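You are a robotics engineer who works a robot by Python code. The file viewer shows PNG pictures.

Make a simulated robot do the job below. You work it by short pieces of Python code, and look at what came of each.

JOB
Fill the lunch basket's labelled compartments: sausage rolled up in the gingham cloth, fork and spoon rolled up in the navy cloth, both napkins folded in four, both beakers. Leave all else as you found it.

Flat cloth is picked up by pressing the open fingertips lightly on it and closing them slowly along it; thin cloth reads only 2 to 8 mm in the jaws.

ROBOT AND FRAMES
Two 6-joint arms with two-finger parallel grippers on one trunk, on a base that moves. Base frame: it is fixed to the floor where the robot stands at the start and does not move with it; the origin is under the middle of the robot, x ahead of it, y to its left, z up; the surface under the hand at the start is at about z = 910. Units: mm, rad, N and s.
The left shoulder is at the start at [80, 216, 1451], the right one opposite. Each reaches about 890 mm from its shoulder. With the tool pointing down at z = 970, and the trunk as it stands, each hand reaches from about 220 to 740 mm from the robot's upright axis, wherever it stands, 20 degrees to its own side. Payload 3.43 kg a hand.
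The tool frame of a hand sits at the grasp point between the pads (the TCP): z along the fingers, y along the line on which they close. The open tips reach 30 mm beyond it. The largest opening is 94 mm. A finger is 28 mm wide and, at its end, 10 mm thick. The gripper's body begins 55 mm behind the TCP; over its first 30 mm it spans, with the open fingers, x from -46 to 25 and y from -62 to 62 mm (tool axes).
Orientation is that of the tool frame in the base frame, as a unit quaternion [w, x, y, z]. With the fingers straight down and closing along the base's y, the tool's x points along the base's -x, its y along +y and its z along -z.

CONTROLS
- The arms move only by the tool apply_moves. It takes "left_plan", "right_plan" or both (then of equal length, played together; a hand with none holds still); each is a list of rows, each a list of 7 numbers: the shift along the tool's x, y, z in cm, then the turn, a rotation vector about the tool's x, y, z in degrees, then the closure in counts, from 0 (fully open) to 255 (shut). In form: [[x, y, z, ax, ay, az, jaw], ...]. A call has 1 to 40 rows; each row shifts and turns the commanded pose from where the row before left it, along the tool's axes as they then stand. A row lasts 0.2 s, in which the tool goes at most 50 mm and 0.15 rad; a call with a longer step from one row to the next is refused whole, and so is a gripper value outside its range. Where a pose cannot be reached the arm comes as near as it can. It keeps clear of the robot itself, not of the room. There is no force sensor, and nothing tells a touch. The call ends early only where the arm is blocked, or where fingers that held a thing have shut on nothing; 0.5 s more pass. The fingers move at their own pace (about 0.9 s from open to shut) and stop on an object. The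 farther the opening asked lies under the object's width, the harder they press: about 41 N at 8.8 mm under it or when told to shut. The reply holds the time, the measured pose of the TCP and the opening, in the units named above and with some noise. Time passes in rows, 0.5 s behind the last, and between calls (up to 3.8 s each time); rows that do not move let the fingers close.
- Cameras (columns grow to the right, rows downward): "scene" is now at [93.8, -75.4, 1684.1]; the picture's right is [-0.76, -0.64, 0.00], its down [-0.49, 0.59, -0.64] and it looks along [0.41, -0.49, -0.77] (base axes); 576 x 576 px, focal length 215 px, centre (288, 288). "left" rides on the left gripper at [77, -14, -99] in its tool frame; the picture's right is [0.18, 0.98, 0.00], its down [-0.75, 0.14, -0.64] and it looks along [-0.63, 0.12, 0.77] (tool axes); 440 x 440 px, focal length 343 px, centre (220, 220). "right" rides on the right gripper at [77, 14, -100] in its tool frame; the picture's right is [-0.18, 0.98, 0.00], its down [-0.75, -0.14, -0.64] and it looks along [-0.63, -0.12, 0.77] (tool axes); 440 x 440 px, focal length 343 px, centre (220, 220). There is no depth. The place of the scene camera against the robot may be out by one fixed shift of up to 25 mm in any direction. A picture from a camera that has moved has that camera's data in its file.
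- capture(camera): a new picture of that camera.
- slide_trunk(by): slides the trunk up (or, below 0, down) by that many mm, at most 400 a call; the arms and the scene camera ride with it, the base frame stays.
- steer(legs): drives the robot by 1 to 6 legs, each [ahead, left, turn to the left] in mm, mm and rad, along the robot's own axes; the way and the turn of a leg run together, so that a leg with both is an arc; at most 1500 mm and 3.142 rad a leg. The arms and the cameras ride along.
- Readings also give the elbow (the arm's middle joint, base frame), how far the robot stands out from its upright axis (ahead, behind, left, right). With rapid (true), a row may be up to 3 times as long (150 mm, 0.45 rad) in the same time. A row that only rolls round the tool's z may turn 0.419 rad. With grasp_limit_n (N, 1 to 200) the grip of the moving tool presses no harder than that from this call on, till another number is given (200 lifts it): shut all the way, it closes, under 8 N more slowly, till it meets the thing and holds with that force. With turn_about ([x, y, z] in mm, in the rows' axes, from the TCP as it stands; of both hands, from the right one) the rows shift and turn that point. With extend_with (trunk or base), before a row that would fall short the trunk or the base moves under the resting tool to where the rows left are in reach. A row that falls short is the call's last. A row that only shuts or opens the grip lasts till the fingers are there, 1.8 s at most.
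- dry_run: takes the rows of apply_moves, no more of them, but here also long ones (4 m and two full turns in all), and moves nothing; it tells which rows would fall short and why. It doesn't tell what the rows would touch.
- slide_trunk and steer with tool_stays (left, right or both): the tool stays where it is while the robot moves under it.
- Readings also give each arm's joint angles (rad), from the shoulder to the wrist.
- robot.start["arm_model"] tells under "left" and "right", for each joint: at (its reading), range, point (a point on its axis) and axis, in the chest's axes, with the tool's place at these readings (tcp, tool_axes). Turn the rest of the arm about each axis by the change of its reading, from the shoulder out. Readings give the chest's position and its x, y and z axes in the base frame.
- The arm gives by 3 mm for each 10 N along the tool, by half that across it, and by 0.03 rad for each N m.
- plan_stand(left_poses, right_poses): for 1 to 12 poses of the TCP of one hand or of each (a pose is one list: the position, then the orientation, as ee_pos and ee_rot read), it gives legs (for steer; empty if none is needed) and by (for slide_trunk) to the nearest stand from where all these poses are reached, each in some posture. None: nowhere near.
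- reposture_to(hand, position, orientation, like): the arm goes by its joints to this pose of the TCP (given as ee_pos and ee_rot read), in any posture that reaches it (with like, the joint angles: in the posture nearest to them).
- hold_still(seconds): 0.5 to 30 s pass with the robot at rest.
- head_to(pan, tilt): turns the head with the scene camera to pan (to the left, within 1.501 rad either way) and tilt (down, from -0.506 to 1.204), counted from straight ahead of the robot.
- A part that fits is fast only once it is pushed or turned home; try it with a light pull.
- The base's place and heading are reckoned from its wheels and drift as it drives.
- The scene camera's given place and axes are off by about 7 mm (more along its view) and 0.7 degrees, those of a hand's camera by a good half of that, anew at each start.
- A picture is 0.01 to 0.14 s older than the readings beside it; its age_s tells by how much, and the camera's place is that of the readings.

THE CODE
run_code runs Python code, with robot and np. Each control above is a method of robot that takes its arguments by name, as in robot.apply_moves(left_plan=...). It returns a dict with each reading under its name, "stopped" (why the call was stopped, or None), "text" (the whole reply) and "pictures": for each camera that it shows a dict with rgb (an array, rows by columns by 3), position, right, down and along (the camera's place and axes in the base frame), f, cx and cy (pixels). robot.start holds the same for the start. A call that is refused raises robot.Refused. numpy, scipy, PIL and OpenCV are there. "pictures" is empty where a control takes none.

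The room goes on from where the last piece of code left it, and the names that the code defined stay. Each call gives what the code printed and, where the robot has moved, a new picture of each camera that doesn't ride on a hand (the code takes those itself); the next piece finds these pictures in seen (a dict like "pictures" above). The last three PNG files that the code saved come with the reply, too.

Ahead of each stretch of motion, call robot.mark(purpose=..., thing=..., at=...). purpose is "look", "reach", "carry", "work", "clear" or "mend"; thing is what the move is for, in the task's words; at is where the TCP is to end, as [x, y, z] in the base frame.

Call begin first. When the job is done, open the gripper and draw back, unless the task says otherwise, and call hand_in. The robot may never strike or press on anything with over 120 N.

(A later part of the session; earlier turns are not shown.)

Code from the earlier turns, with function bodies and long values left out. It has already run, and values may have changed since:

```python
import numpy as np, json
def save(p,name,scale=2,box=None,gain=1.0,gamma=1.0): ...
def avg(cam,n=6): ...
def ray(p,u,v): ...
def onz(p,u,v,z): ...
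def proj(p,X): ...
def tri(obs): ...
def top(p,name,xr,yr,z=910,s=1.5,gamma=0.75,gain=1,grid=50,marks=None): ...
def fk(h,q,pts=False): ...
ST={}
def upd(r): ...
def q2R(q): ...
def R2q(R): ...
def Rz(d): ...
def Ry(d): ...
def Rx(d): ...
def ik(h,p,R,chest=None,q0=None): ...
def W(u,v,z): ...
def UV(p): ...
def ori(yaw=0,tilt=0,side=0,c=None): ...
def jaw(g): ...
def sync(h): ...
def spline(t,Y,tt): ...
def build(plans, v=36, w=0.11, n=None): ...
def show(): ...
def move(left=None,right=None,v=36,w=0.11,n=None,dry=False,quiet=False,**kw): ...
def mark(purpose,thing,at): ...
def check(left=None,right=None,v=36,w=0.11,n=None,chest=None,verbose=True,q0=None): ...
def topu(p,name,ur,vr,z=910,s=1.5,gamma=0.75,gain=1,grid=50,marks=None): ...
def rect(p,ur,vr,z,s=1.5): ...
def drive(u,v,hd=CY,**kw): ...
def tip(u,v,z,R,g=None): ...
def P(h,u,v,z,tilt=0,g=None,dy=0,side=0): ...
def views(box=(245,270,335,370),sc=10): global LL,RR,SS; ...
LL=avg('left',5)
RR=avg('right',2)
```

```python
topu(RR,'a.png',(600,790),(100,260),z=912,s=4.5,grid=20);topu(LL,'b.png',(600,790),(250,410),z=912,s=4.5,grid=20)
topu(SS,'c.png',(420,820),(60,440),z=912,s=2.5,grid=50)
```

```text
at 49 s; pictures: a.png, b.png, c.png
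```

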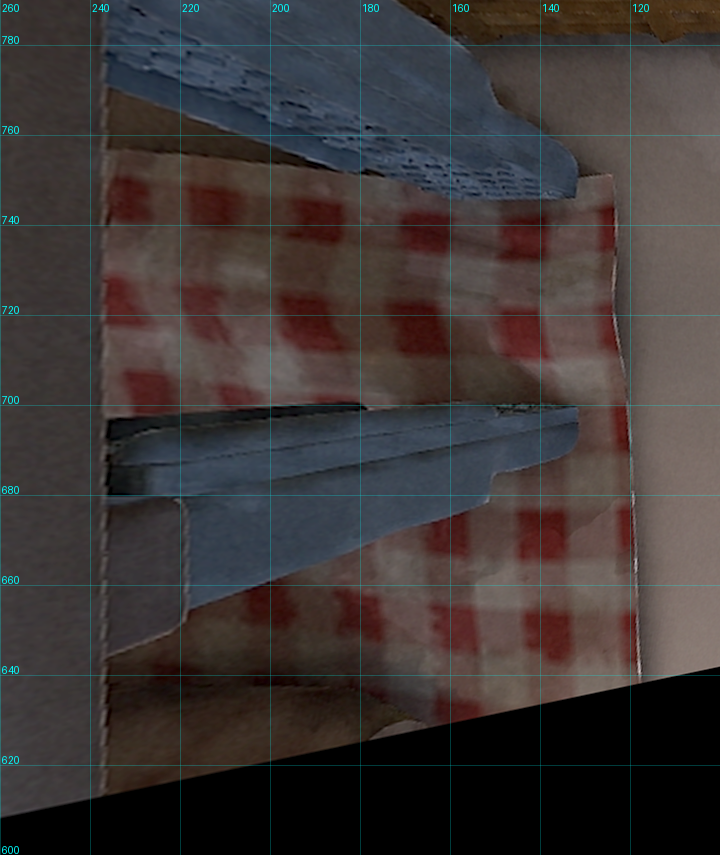

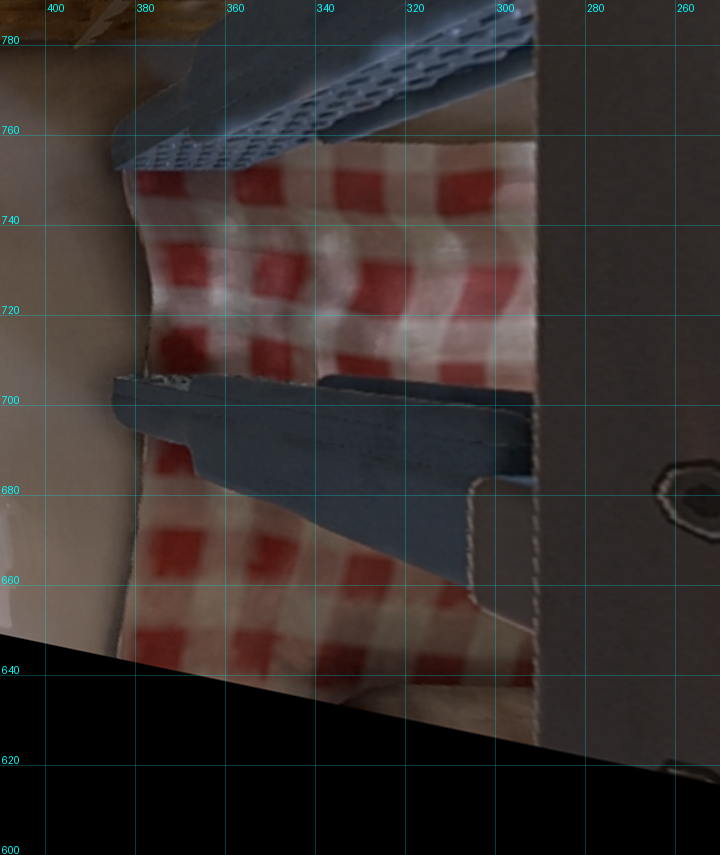

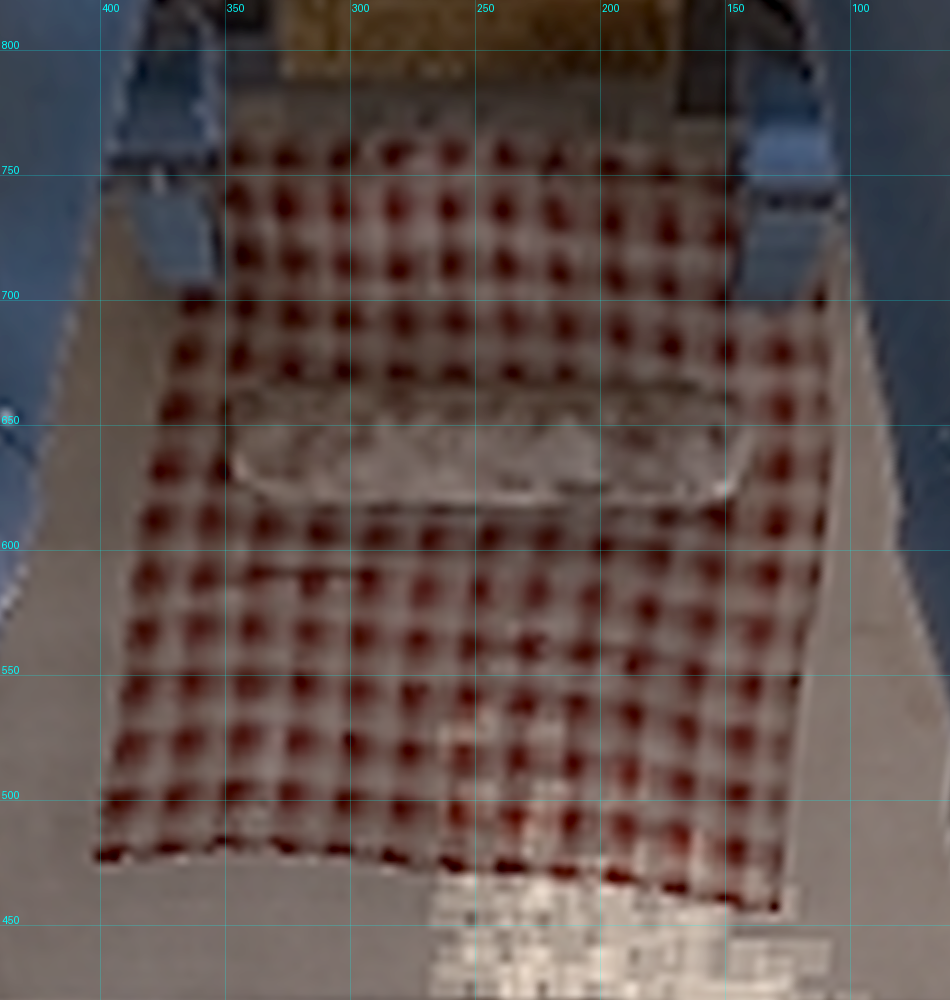

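```python
mark("work","roll the sausage up in the gingham cloth",W(550,142,958))
r=move([P('left',731,364,908.6,0.5)],[P('right',723,142,908.6,0.5)],n=[2],quiet=True)
r=move([P('left',713,364,908.6,0.5,0)],[P('right',705,142,908.6,0.5,0)],n=[10])
print(ST['left_finger_gap'],ST['right_finger_gap'])
if 1.2<ST['left_finger_gap']<4.5 and 1.2<ST['right_finger_gap']<4.5:
    Lp=[P('left',700,364,942,4),P('left',660,364,974,15),P('left',615,364,976,30),P('left',586,364,960,43),P('left',575,364,939,50)]
    Rp=[P('right',693,142,942,4),P('right',654,142,974,15),P('right',610,142,976,30),P('right',580,142,960,43),P('right',569,142,939,50)]
    if check(Lp,Rp,v=12): r=move(Lp,Rp,v=[14,14,12,10,8])
views()
```

```text
10 rows t= 52.3
left uvz [714.3 363.4 941.7] err [ 1.5 -0.6  3.1] rot err [-0.3 -0.5 -0.2] gap 2.2 q [-0.22  0.43  0.    1.12  0.   -1.53 -1.35]
right uvz [705.7 142.1 941.6] err [1.  0.1 3. ] rot err [-0.1  0.  -0.1] gap 3.0 q [-0.21  0.4   0.    1.15 -0.   -1.55 -1.37]
2.2 3.0
left 21 rows; bad [] [] qmin [-0.56 -0.4   0.    1.1  -0.62 -1.64 -1.35] qmax [-0.22  0.43  0.    1.99 -0.   -0.79 -0.71] maxstep 0.09 elbow zmin 1142
right 21 rows; bad [] [] qmin [-0.54 -0.42  0.    1.14 -0.6  -1.65 -1.37] qmax [-0.21  0.4   0.    2.01 -0.   -0.76 -0.75] maxstep 0.09 elbow zmin 1142
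21 rows t= 56.8
left uvz [552.4 363.5 958.4] err [ 0.4 -0.5  0.1] rot err [-0.1 -0.3 -0. ] gap 2.2 q [-0.57 -0.4   0.    1.87 -0.63 -0.79 -0.7 ]
right uvz [546.3 142.3 957.6] err [ 0.3  0.3 -0.7] rot err [0.  0.  0.2] gap 3.0 q [-0.54 -0.43  0.    1.89 -0.6  -0.76 -0.75]
at 57 s; pictures: scene, a.png, b.png, c.png
```

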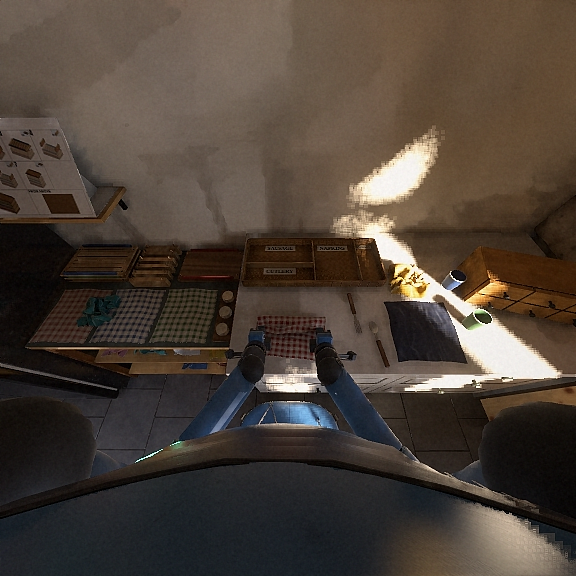

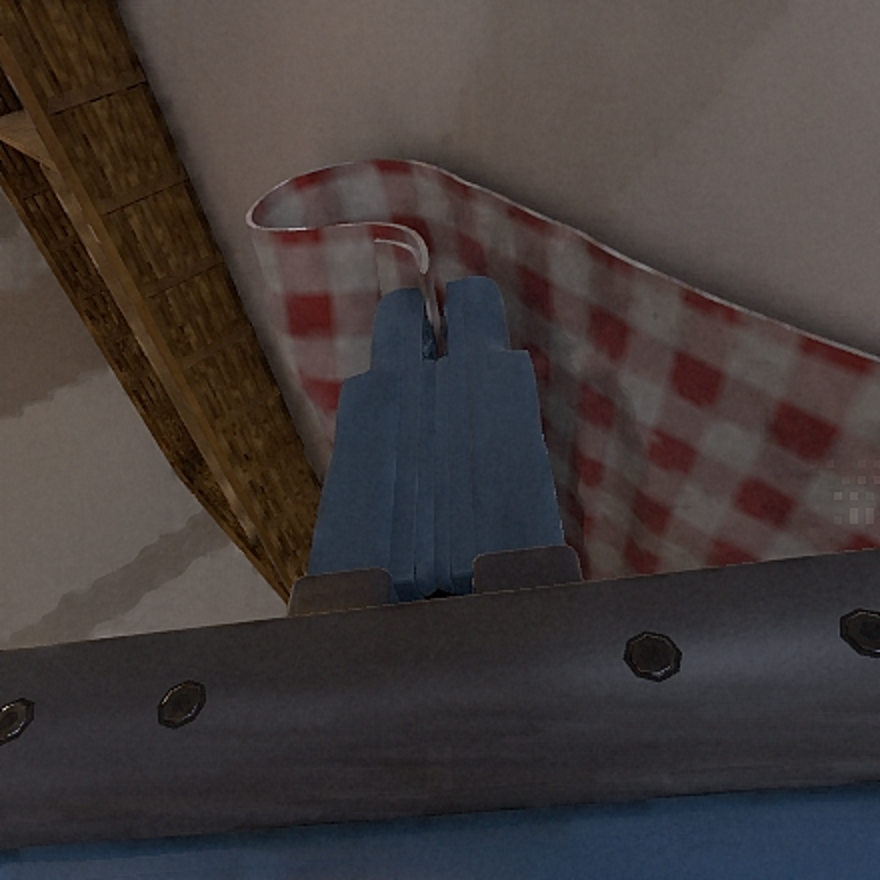

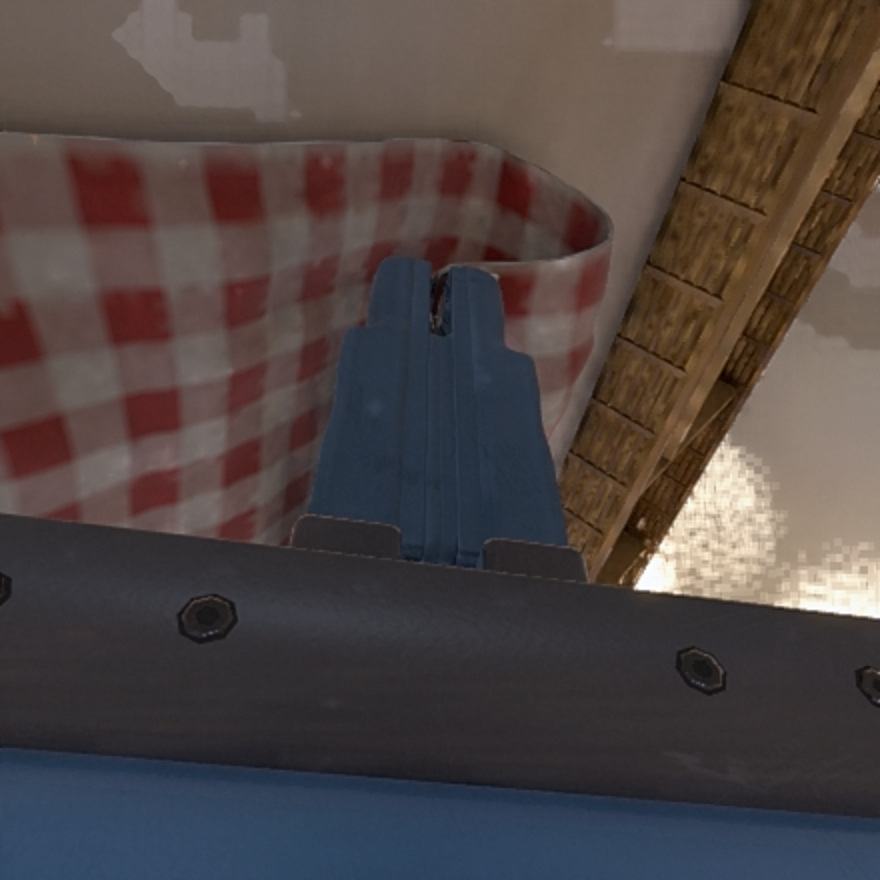

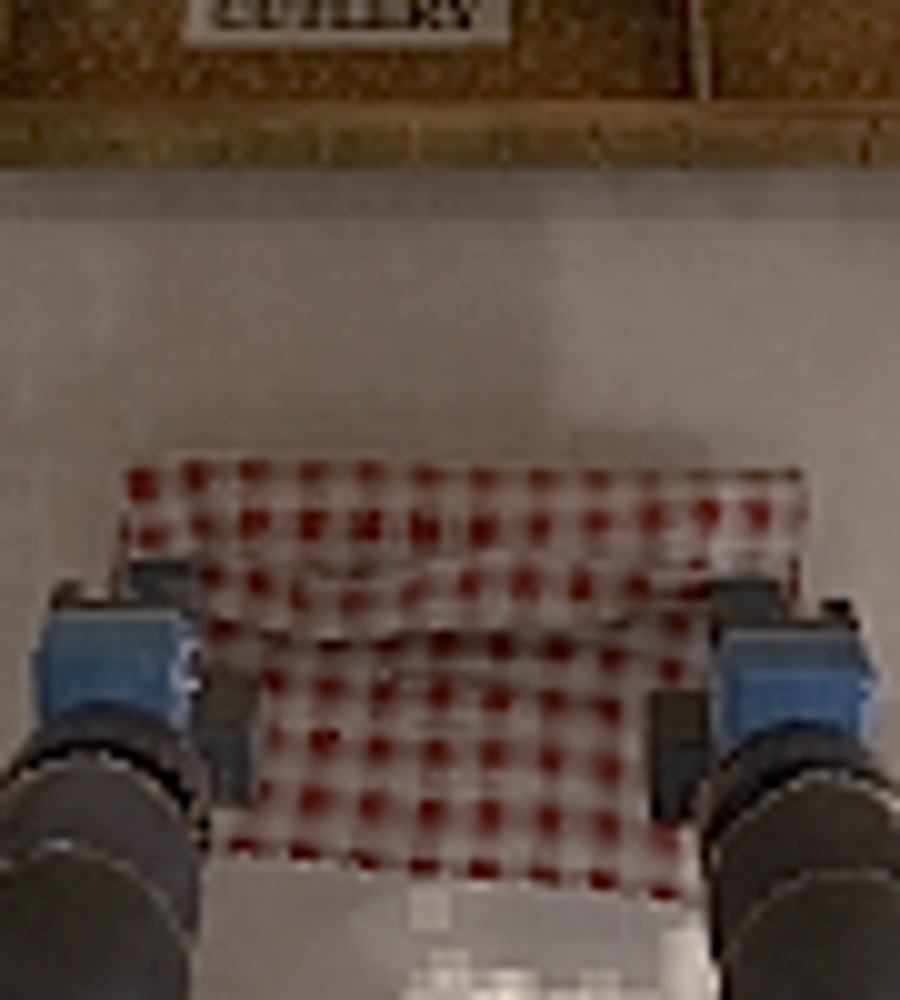

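```python
mark("reach","sausage with the flap over it",W(600,190,1010))
Rp=[P('right',569,142,937,50,16),P('right',548,142,952,48,30),P('right',560,160,985,25,55),P('right',596,190,982,0,66)]
if check(None,Rp): r=move(None,Rp,v=[10,10,20,20],n=[3,0,0,0],w=0.13)
views()
topu(RR,'d.png',(500,680),(100,340),z=935,s=4,grid=20)
```

```text
right 10 rows; bad [] [] qmin [-0.58 -0.47  0.    1.74 -0.6  -1.89 -1.2 ] qmax [-0.38  0.15  0.    2.11  0.   -0.75 -0.74] maxstep 0.18 elbow zmin 1142
14 rows t= 66.1
left uvz [552.5 363.5 958.5] err [ 0.5 -0.5  0.2] rot err [-0.1 -0.1  0.1] gap 2.2 q [-0.57 -0.4   0.    1.88 -0.63 -0.79 -0.7 ]
right uvz [ 596.2  189.6 1011.9] err [ 0.2 -0.4 -0.1] rot err [-0.1  0.2 -0. ] gap 67.0 q [-0.38  0.15  0.    1.74  0.   -1.89 -1.2 ]
at 66 s; pictures: scene, b.png, c.png, d.png
```

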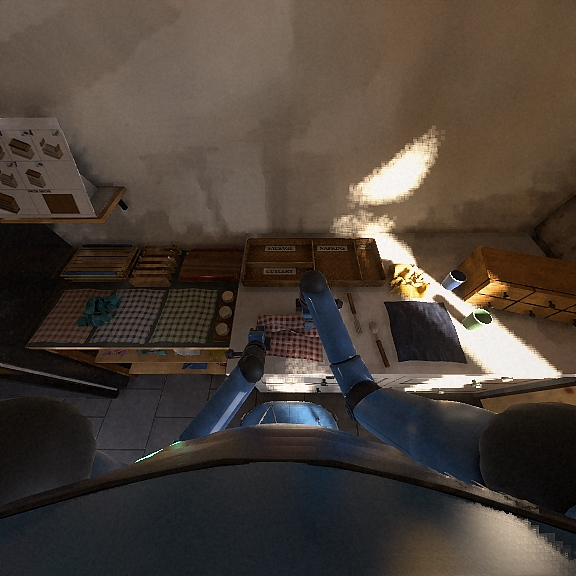

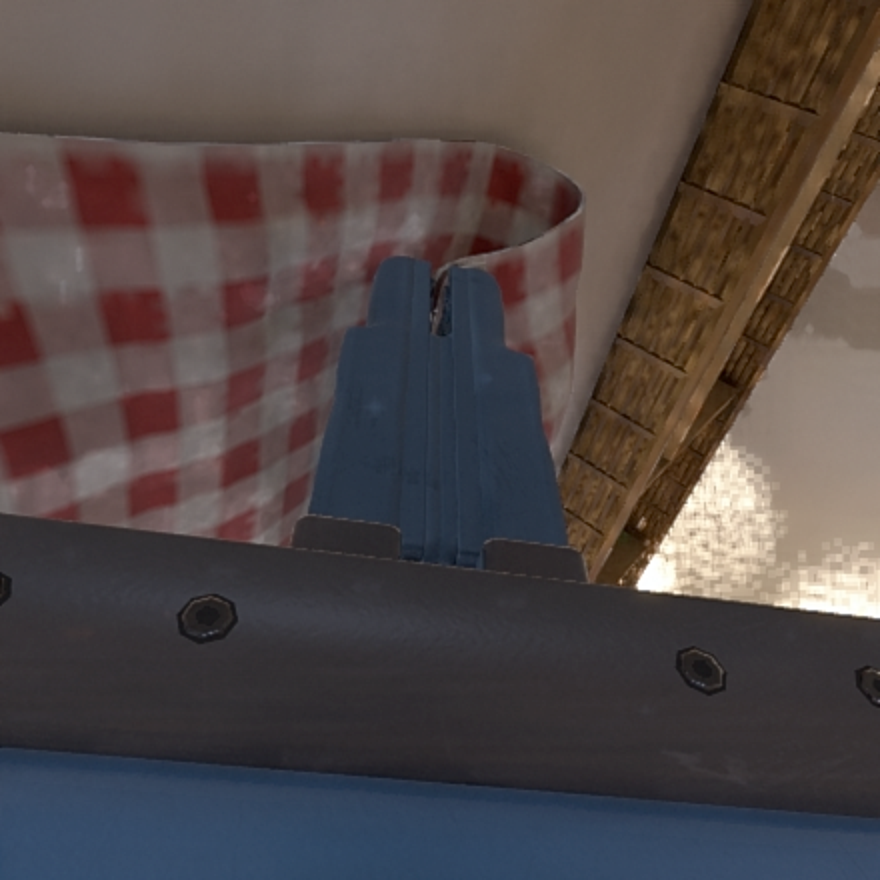

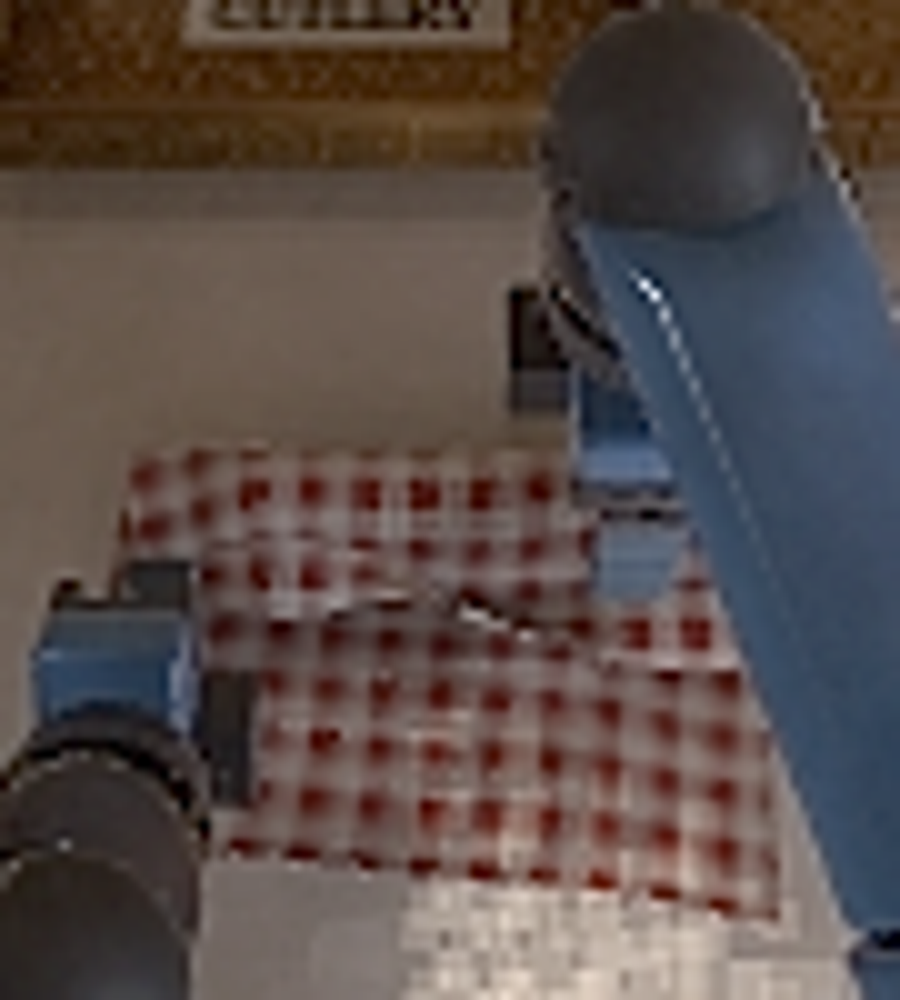

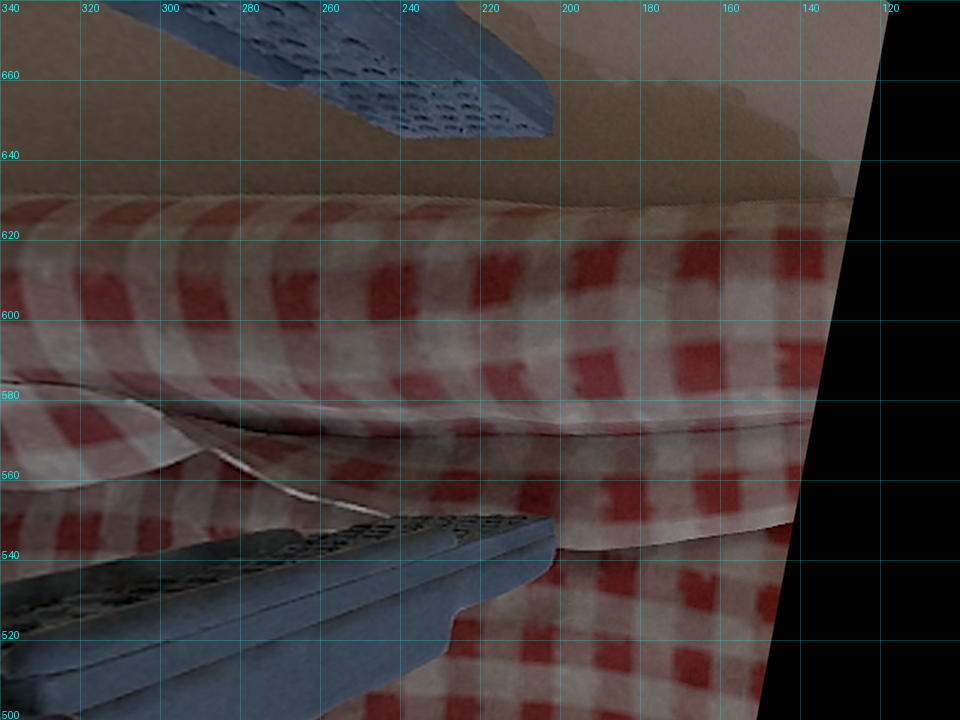

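```python
def RP(h,uc,v,zc,tilt,e=6,g=None,dy=0):
    t=np.radians(tilt);return P(h,uc+e*np.sin(t),v,zc-e*np.cos(t),tilt,g,dy)
uc,zc=605,935
Rp=[RP('right',uc,187,zc,-10,-28,66),RP('right',uc,186,zc,-20,-8,65),RP('right',uc,186,zc,-23,6,64)]
if check(None,Rp):
    r=move(None,Rp,v=[14,10,8],quiet=True)
    r=move(None,[(None,None,35)],n=[1],grasp_limit_n=12)
    Lp=[P('left',575,364,937,50,16),P('left',552,364,953,48,30),P('left',565,345,985,25,55),P('left',600,324,980,0,66)]
    if check(Lp,None): r=move(Lp,None,v=[10,10,20,20],n=[3,0,0,0],w=0.13)
    views();topu(LL,'d.png',(500,680),(170,410),z=935,s=4,grid=20)
```

```text
right 5 rows; bad [] [] qmin [-0.38  0.15  0.    1.14  0.   -1.96 -1.26] qmax [-0.3   0.41  0.    1.74  0.12 -1.89 -1.2 ] maxstep 0.14 elbow zmin 1153
1 rows t= 69.5
left uvz [552.3 363.6 958.5] err [ 0.3 -0.4  0.2] rot err [-0.1 -0.1  0.1] gap 2.2 q [-0.57 -0.4   0.    1.88 -0.63 -0.79 -0.7 ]
right uvz [614.5 186.3 957. ] err [ 0.2  0.3 -0.1] rot err [0.1 0.1 0. ] gap 50.7 q [-0.3   0.41  0.    1.14  0.12 -1.94 -1.26]
left 10 rows; bad [] [] qmin [-0.62 -0.45  0.    1.73 -0.63 -1.88 -1.19] qmax [-0.37  0.15  0.    2.09  0.   -0.78 -0.7 ] maxstep 0.18 elbow zmin 1142
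14 rows t= 78.3
left uvz [ 600.4  323.8 1010.4] err [ 0.4 -0.2  0.4] rot err [-0.  -0.2 -0.2] gap 66.6 q [-0.37  0.15  0.    1.73 -0.   -1.88 -1.19]
right uvz [614.9 186.3 957. ] err [ 0.5  0.3 -0.1] rot err [0.1 0.1 0. ] gap 50.7 q [-0.3   0.41  0.    1.14  0.12 -1.94 -1.26]
at 78 s; pictures: scene, b.png, c.png, d.png
```

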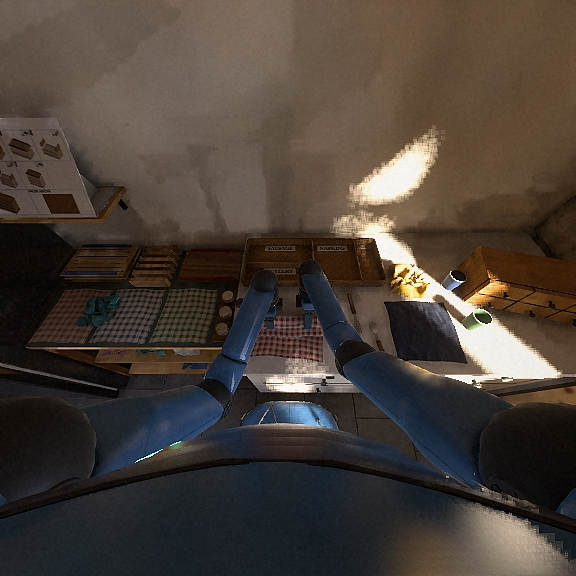

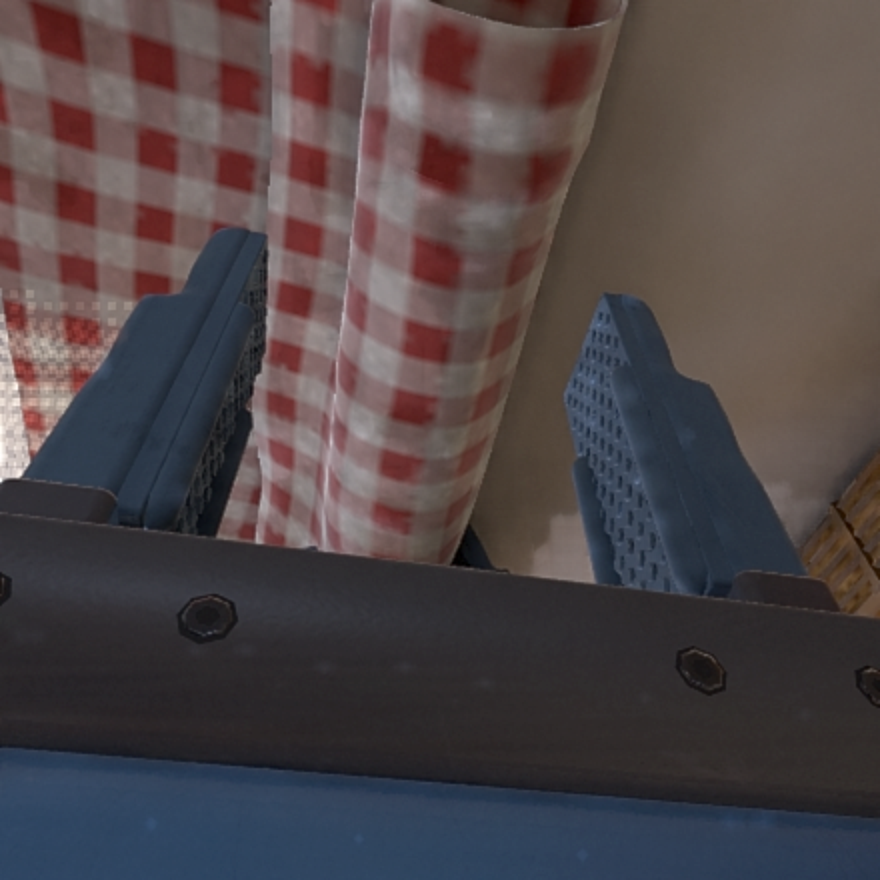

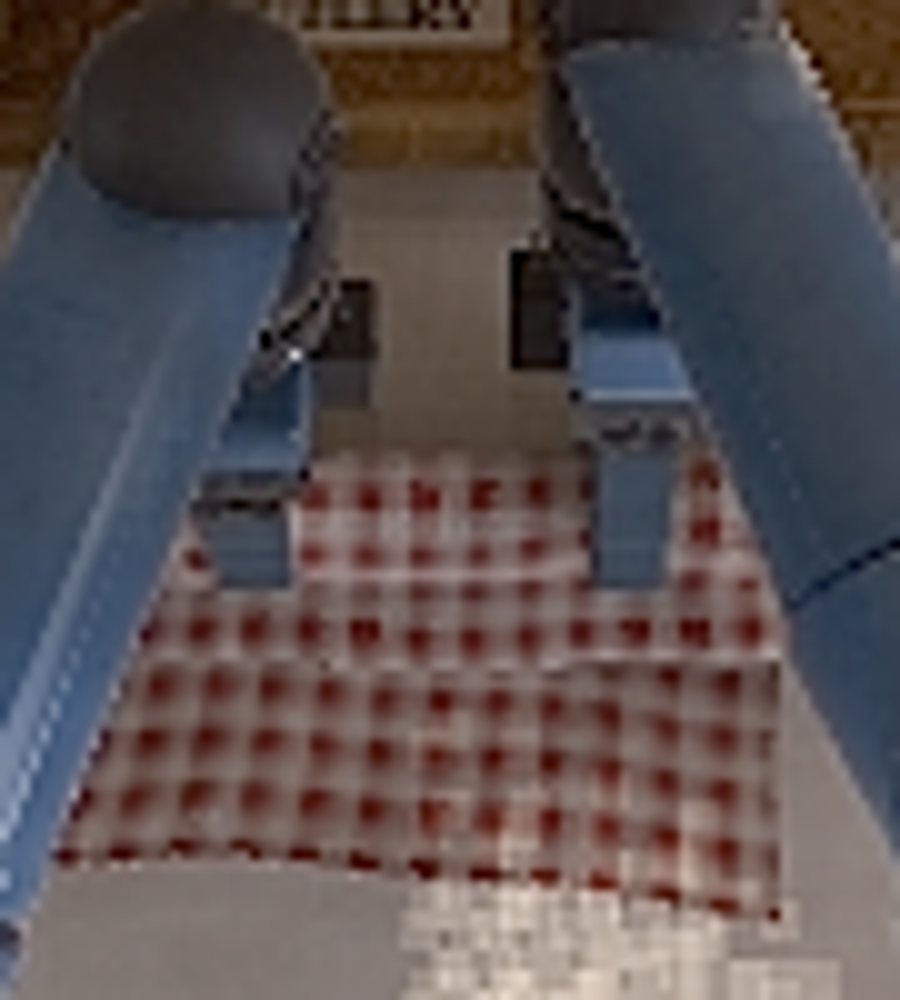

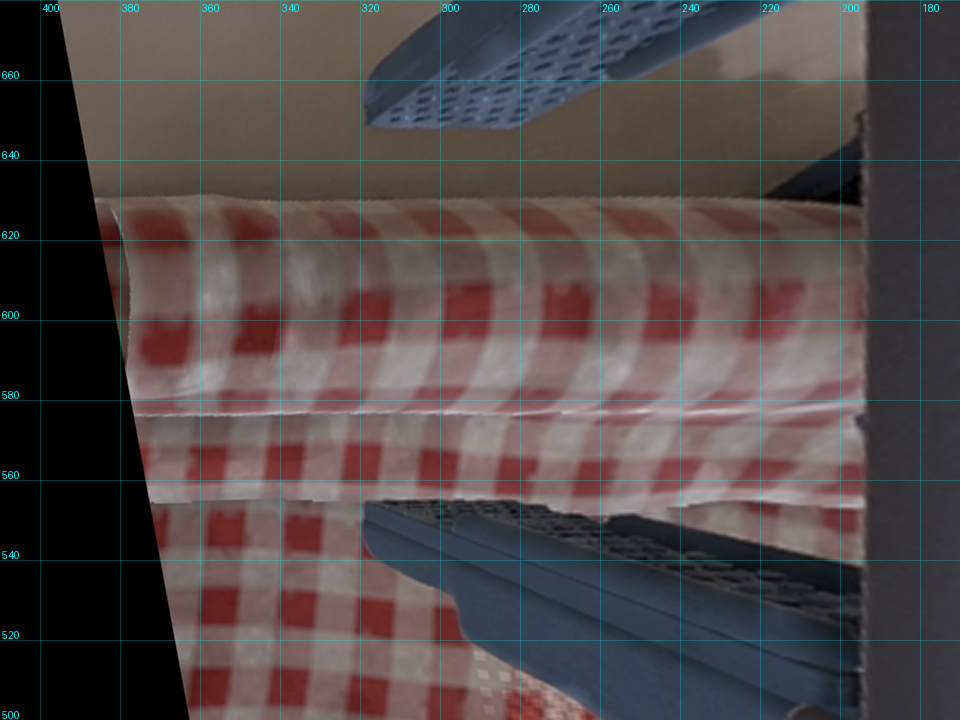

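```python
VH={'left':322,'right':186}
Lp=[RP('left',uc,322,zc,-10,-28,66),RP('left',uc,322,zc,-20,-8,65),RP('left',uc,322,zc,-23,6,64)]
r=move(Lp,None,v=[14,10,8],quiet=True)
r=move([(None,None,35)],None,n=[1],grasp_limit_n=12,quiet=True)
def both(f): return [f('left'),f('right')]
mark("work","roll the sausage up in the gingham cloth",W(590,186,957))
Lp,Rp=both(lambda h:[RP(h,605,VH[h],937,-10),RP(h,605,VH[h],938,15),RP(h,606,VH[h],940,43)])
if check(Lp,Rp): r=move(Lp,Rp,w=0.11)
views()
```

```text
left 12 rows; bad [] [] qmin [-0.59 -0.23  0.    1.14 -0.48 -1.93 -1.24] qmax [-0.31  0.41  0.    1.81  0.13 -0.97 -0.83] maxstep 0.13 elbow zmin 1142
right 12 rows; bad [] [] qmin [-0.57 -0.23  0.    1.14 -0.46 -1.94 -1.26] qmax [-0.3   0.41  0.    1.81  0.12 -0.95 -0.86] maxstep 0.13 elbow zmin 1142
12 rows t= 84.8
left uvz [589.7 322.3 958.5] err [0.1 0.3 0.9] rot err [ 0.   0.3 -0. ] gap 50.3 q [-0.58 -0.22  0.    1.8  -0.47 -0.98 -0.83]
right uvz [589.3 186.2 958.3] err [-0.3  0.2  0.7] rot err [ 0.   0.3 -0. ] gap 50.3 q [-0.56 -0.23  0.    1.8  -0.46 -0.96 -0.87]
at 85 s; pictures: scene, a.png, b.png, c.png
```

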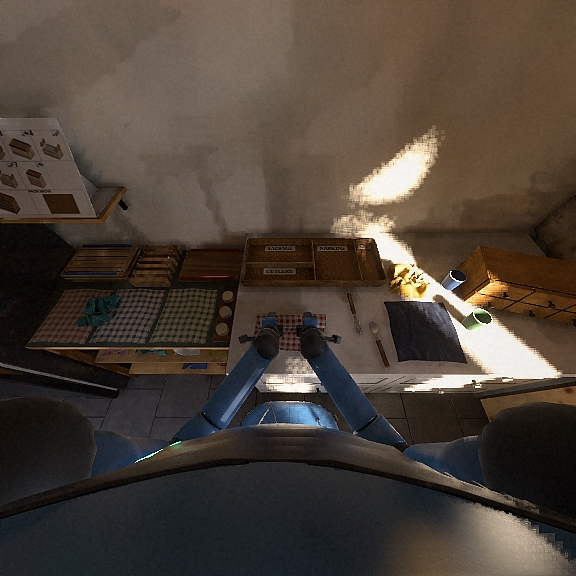

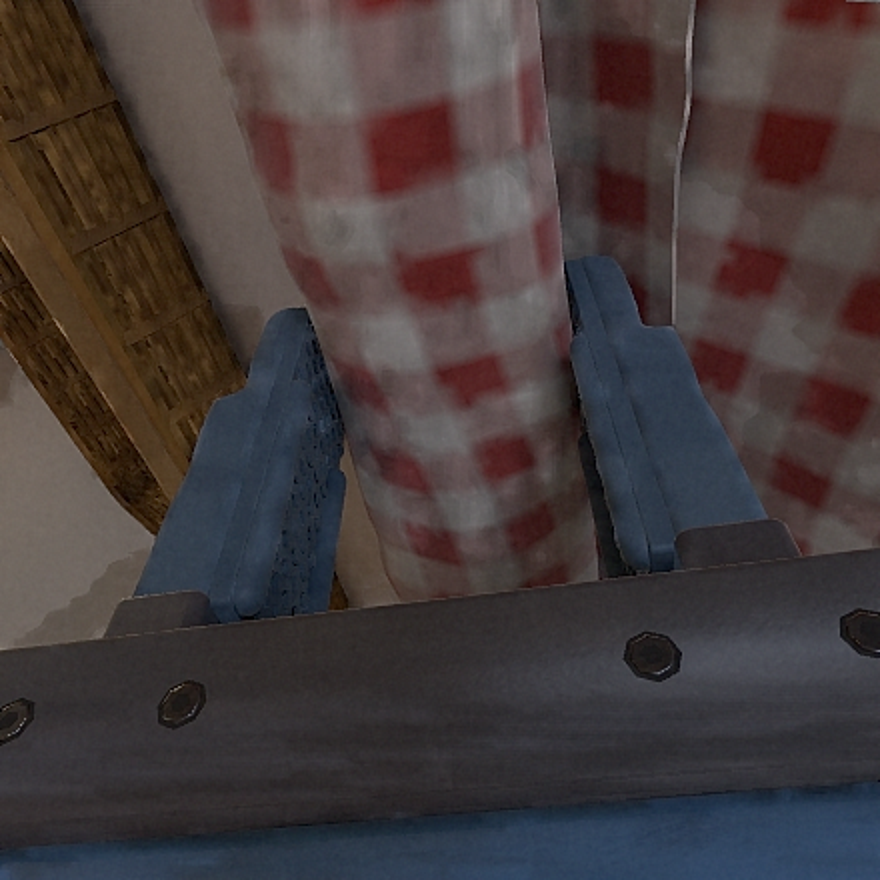

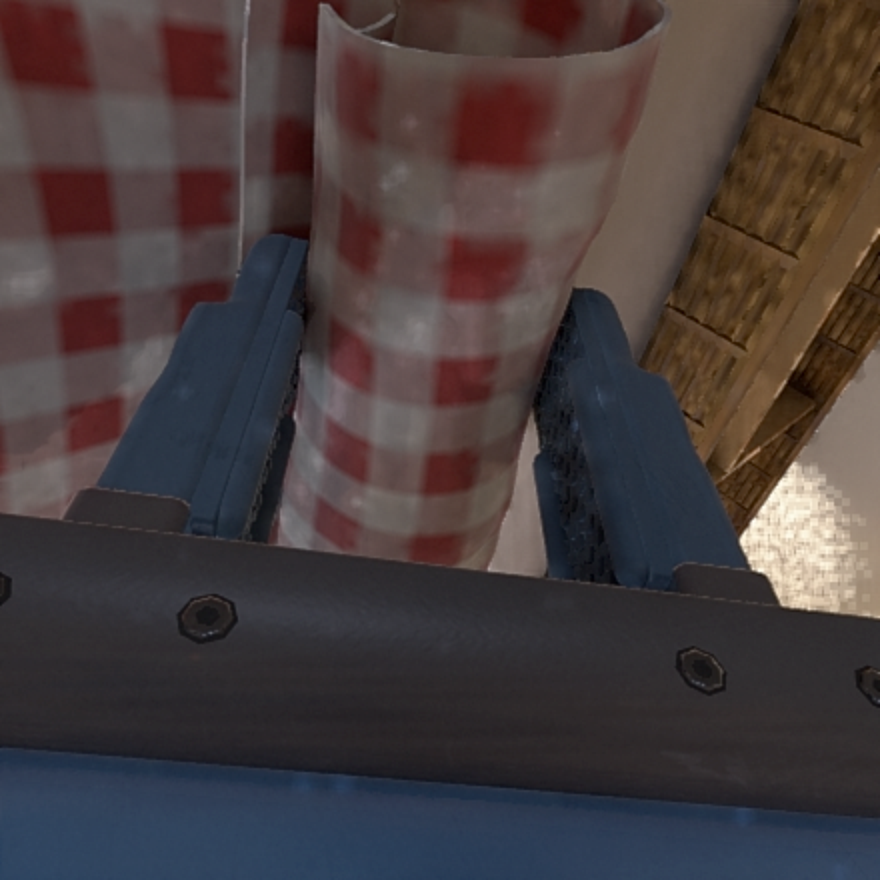

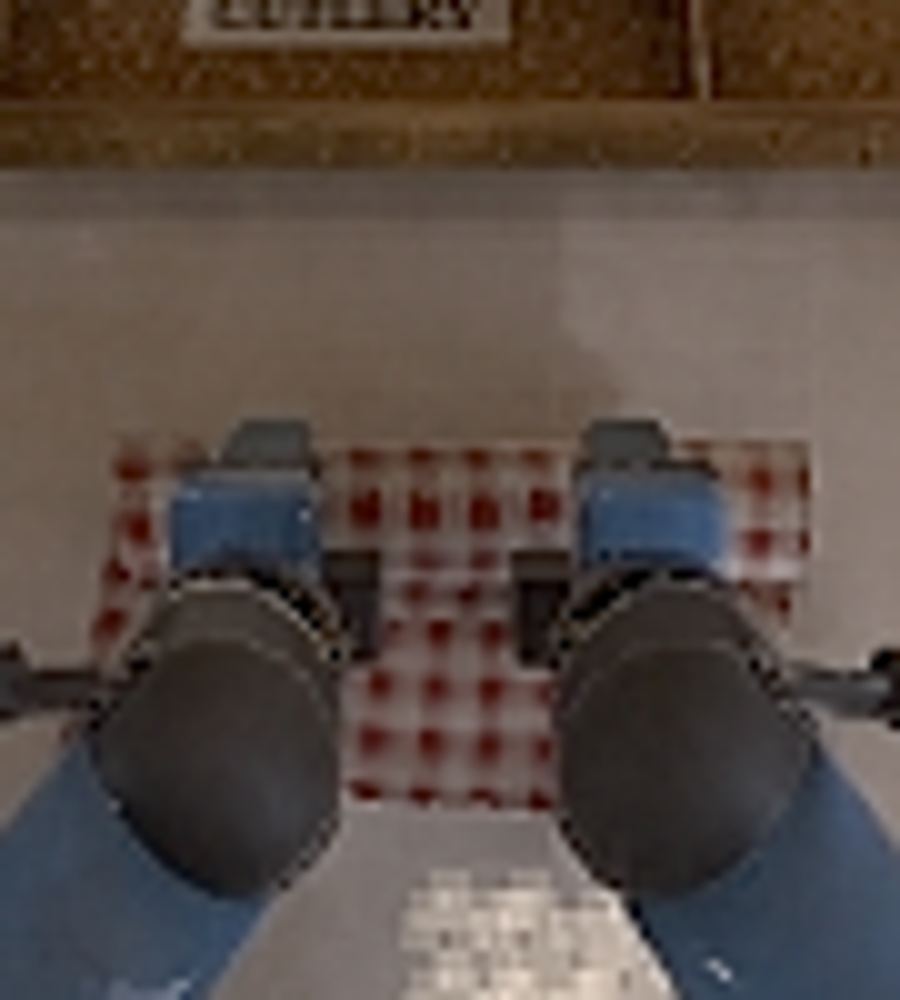

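```python
def swing(u0,z0,t0,u1,z1,g,t1=-23):
    n=np.array([np.cos(np.radians(t0)),np.sin(np.radians(t0))])
    a=np.array([u0,z0])+5*n
    Lp,Rp=both(lambda h:[RP(h,a[0],VH[h],a[1],t0,6,g),RP(h,u1+1,VH[h],z1+3,t0-22,5,g+2),RP(h,u1,VH[h],z1,t1,6,g)])
    if check(Lp,Rp,w=0.13,verbose=False): return move(Lp,Rp,w=0.13,n=[3,0,0],quiet=True)
    print('no')
def grip2(g=35,lim=12):
    r=move([(None,None,g)],[(None,None,g)],n=[1],grasp_limit_n=lim,quiet=True);print('gaps',ST['left_finger_gap'],ST['right_finger_gap'])
swing(606,940,43,608,937.5,65)
views();show()
```

```text
left uvz [617.2 322.4 960. ] err [-0.1  0.4  0.4] rot err [-0.  -0.1 -0.1] gap 66.2 q [-0.3   0.41  0.    1.14  0.13 -1.94 -1.24]
right uvz [616.9 186.2 960. ] err [-0.5  0.2  0.4] rot err [-0.1 -0.1  0. ] gap 64.4 q [-0.3   0.42  0.    1.14  0.12 -1.94 -1.26]
at 88 s; pictures: scene, a.png, b.png, c.png
```

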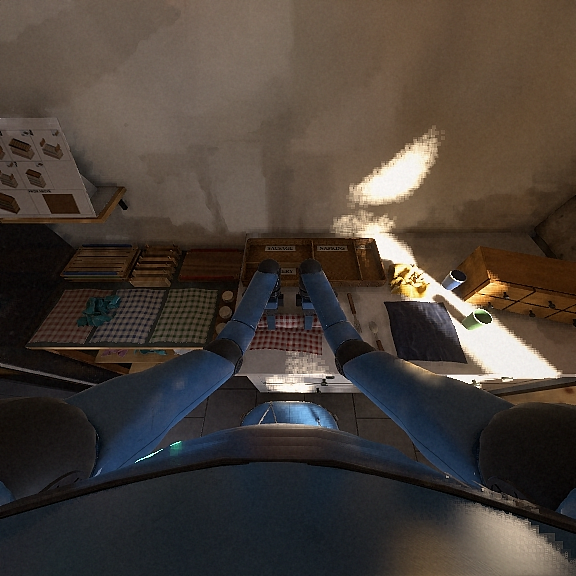

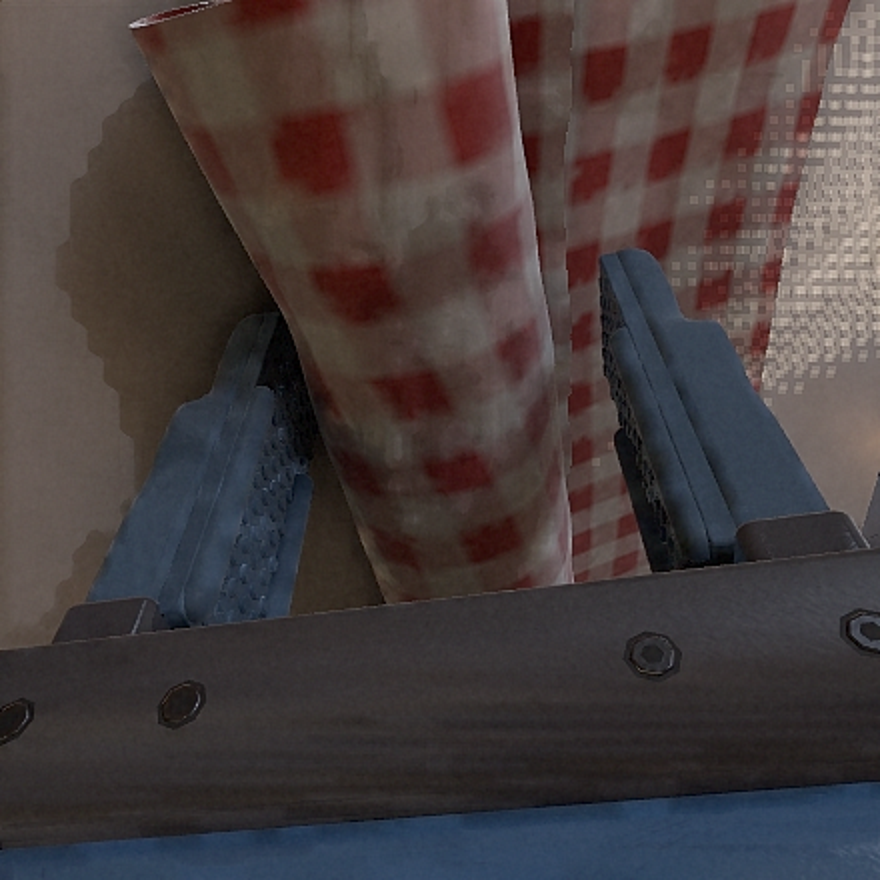

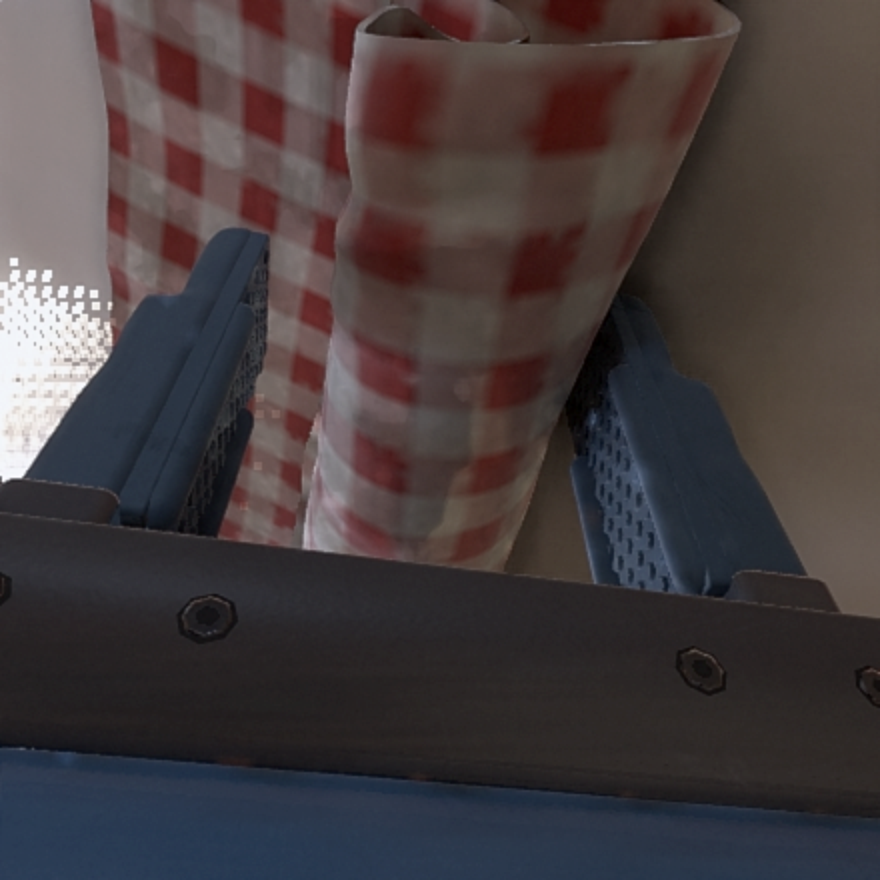

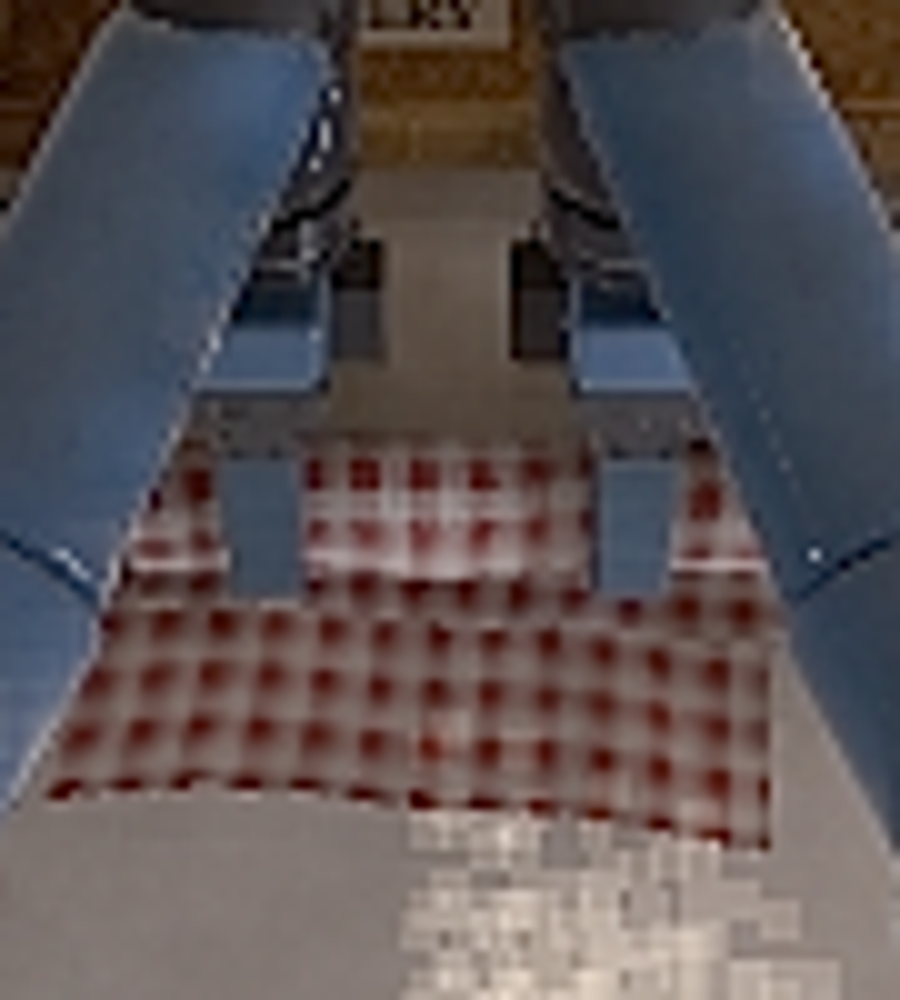

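```python
def turn(u0,z0,u1,z1,t1=43):
    Lp,Rp=both(lambda h:[RP(h,u0,VH[h],z0+2,-10),RP(h,(u0+u1)/2,VH[h],z0+2.5,15),RP(h,u1,VH[h],z1,t1)])
    if check(Lp,Rp,verbose=False): return move(Lp,Rp,w=0.125,quiet=True)
    print('no')
grip2();turn(608,937.5,610,941);show()
swing(610,941,43,613,938.5,67)
views()
```

```text
gaps 50.7 50.7
left uvz [593.8 322.5 958.4] err [ 0.2  0.5 -0.2] rot err [ 0.2  0.1 -0. ] gap 49.6 q [-0.58 -0.22  0.    1.79 -0.47 -0.97 -0.84]
right uvz [593.3 186.5 958.5] err [-0.3  0.5 -0.1] rot err [-0.2  0.  -0. ] gap 49.2 q [-0.56 -0.22  0.    1.8  -0.46 -0.96 -0.87]
at 96 s; pictures: scene, a.png, b.png, c.png
```

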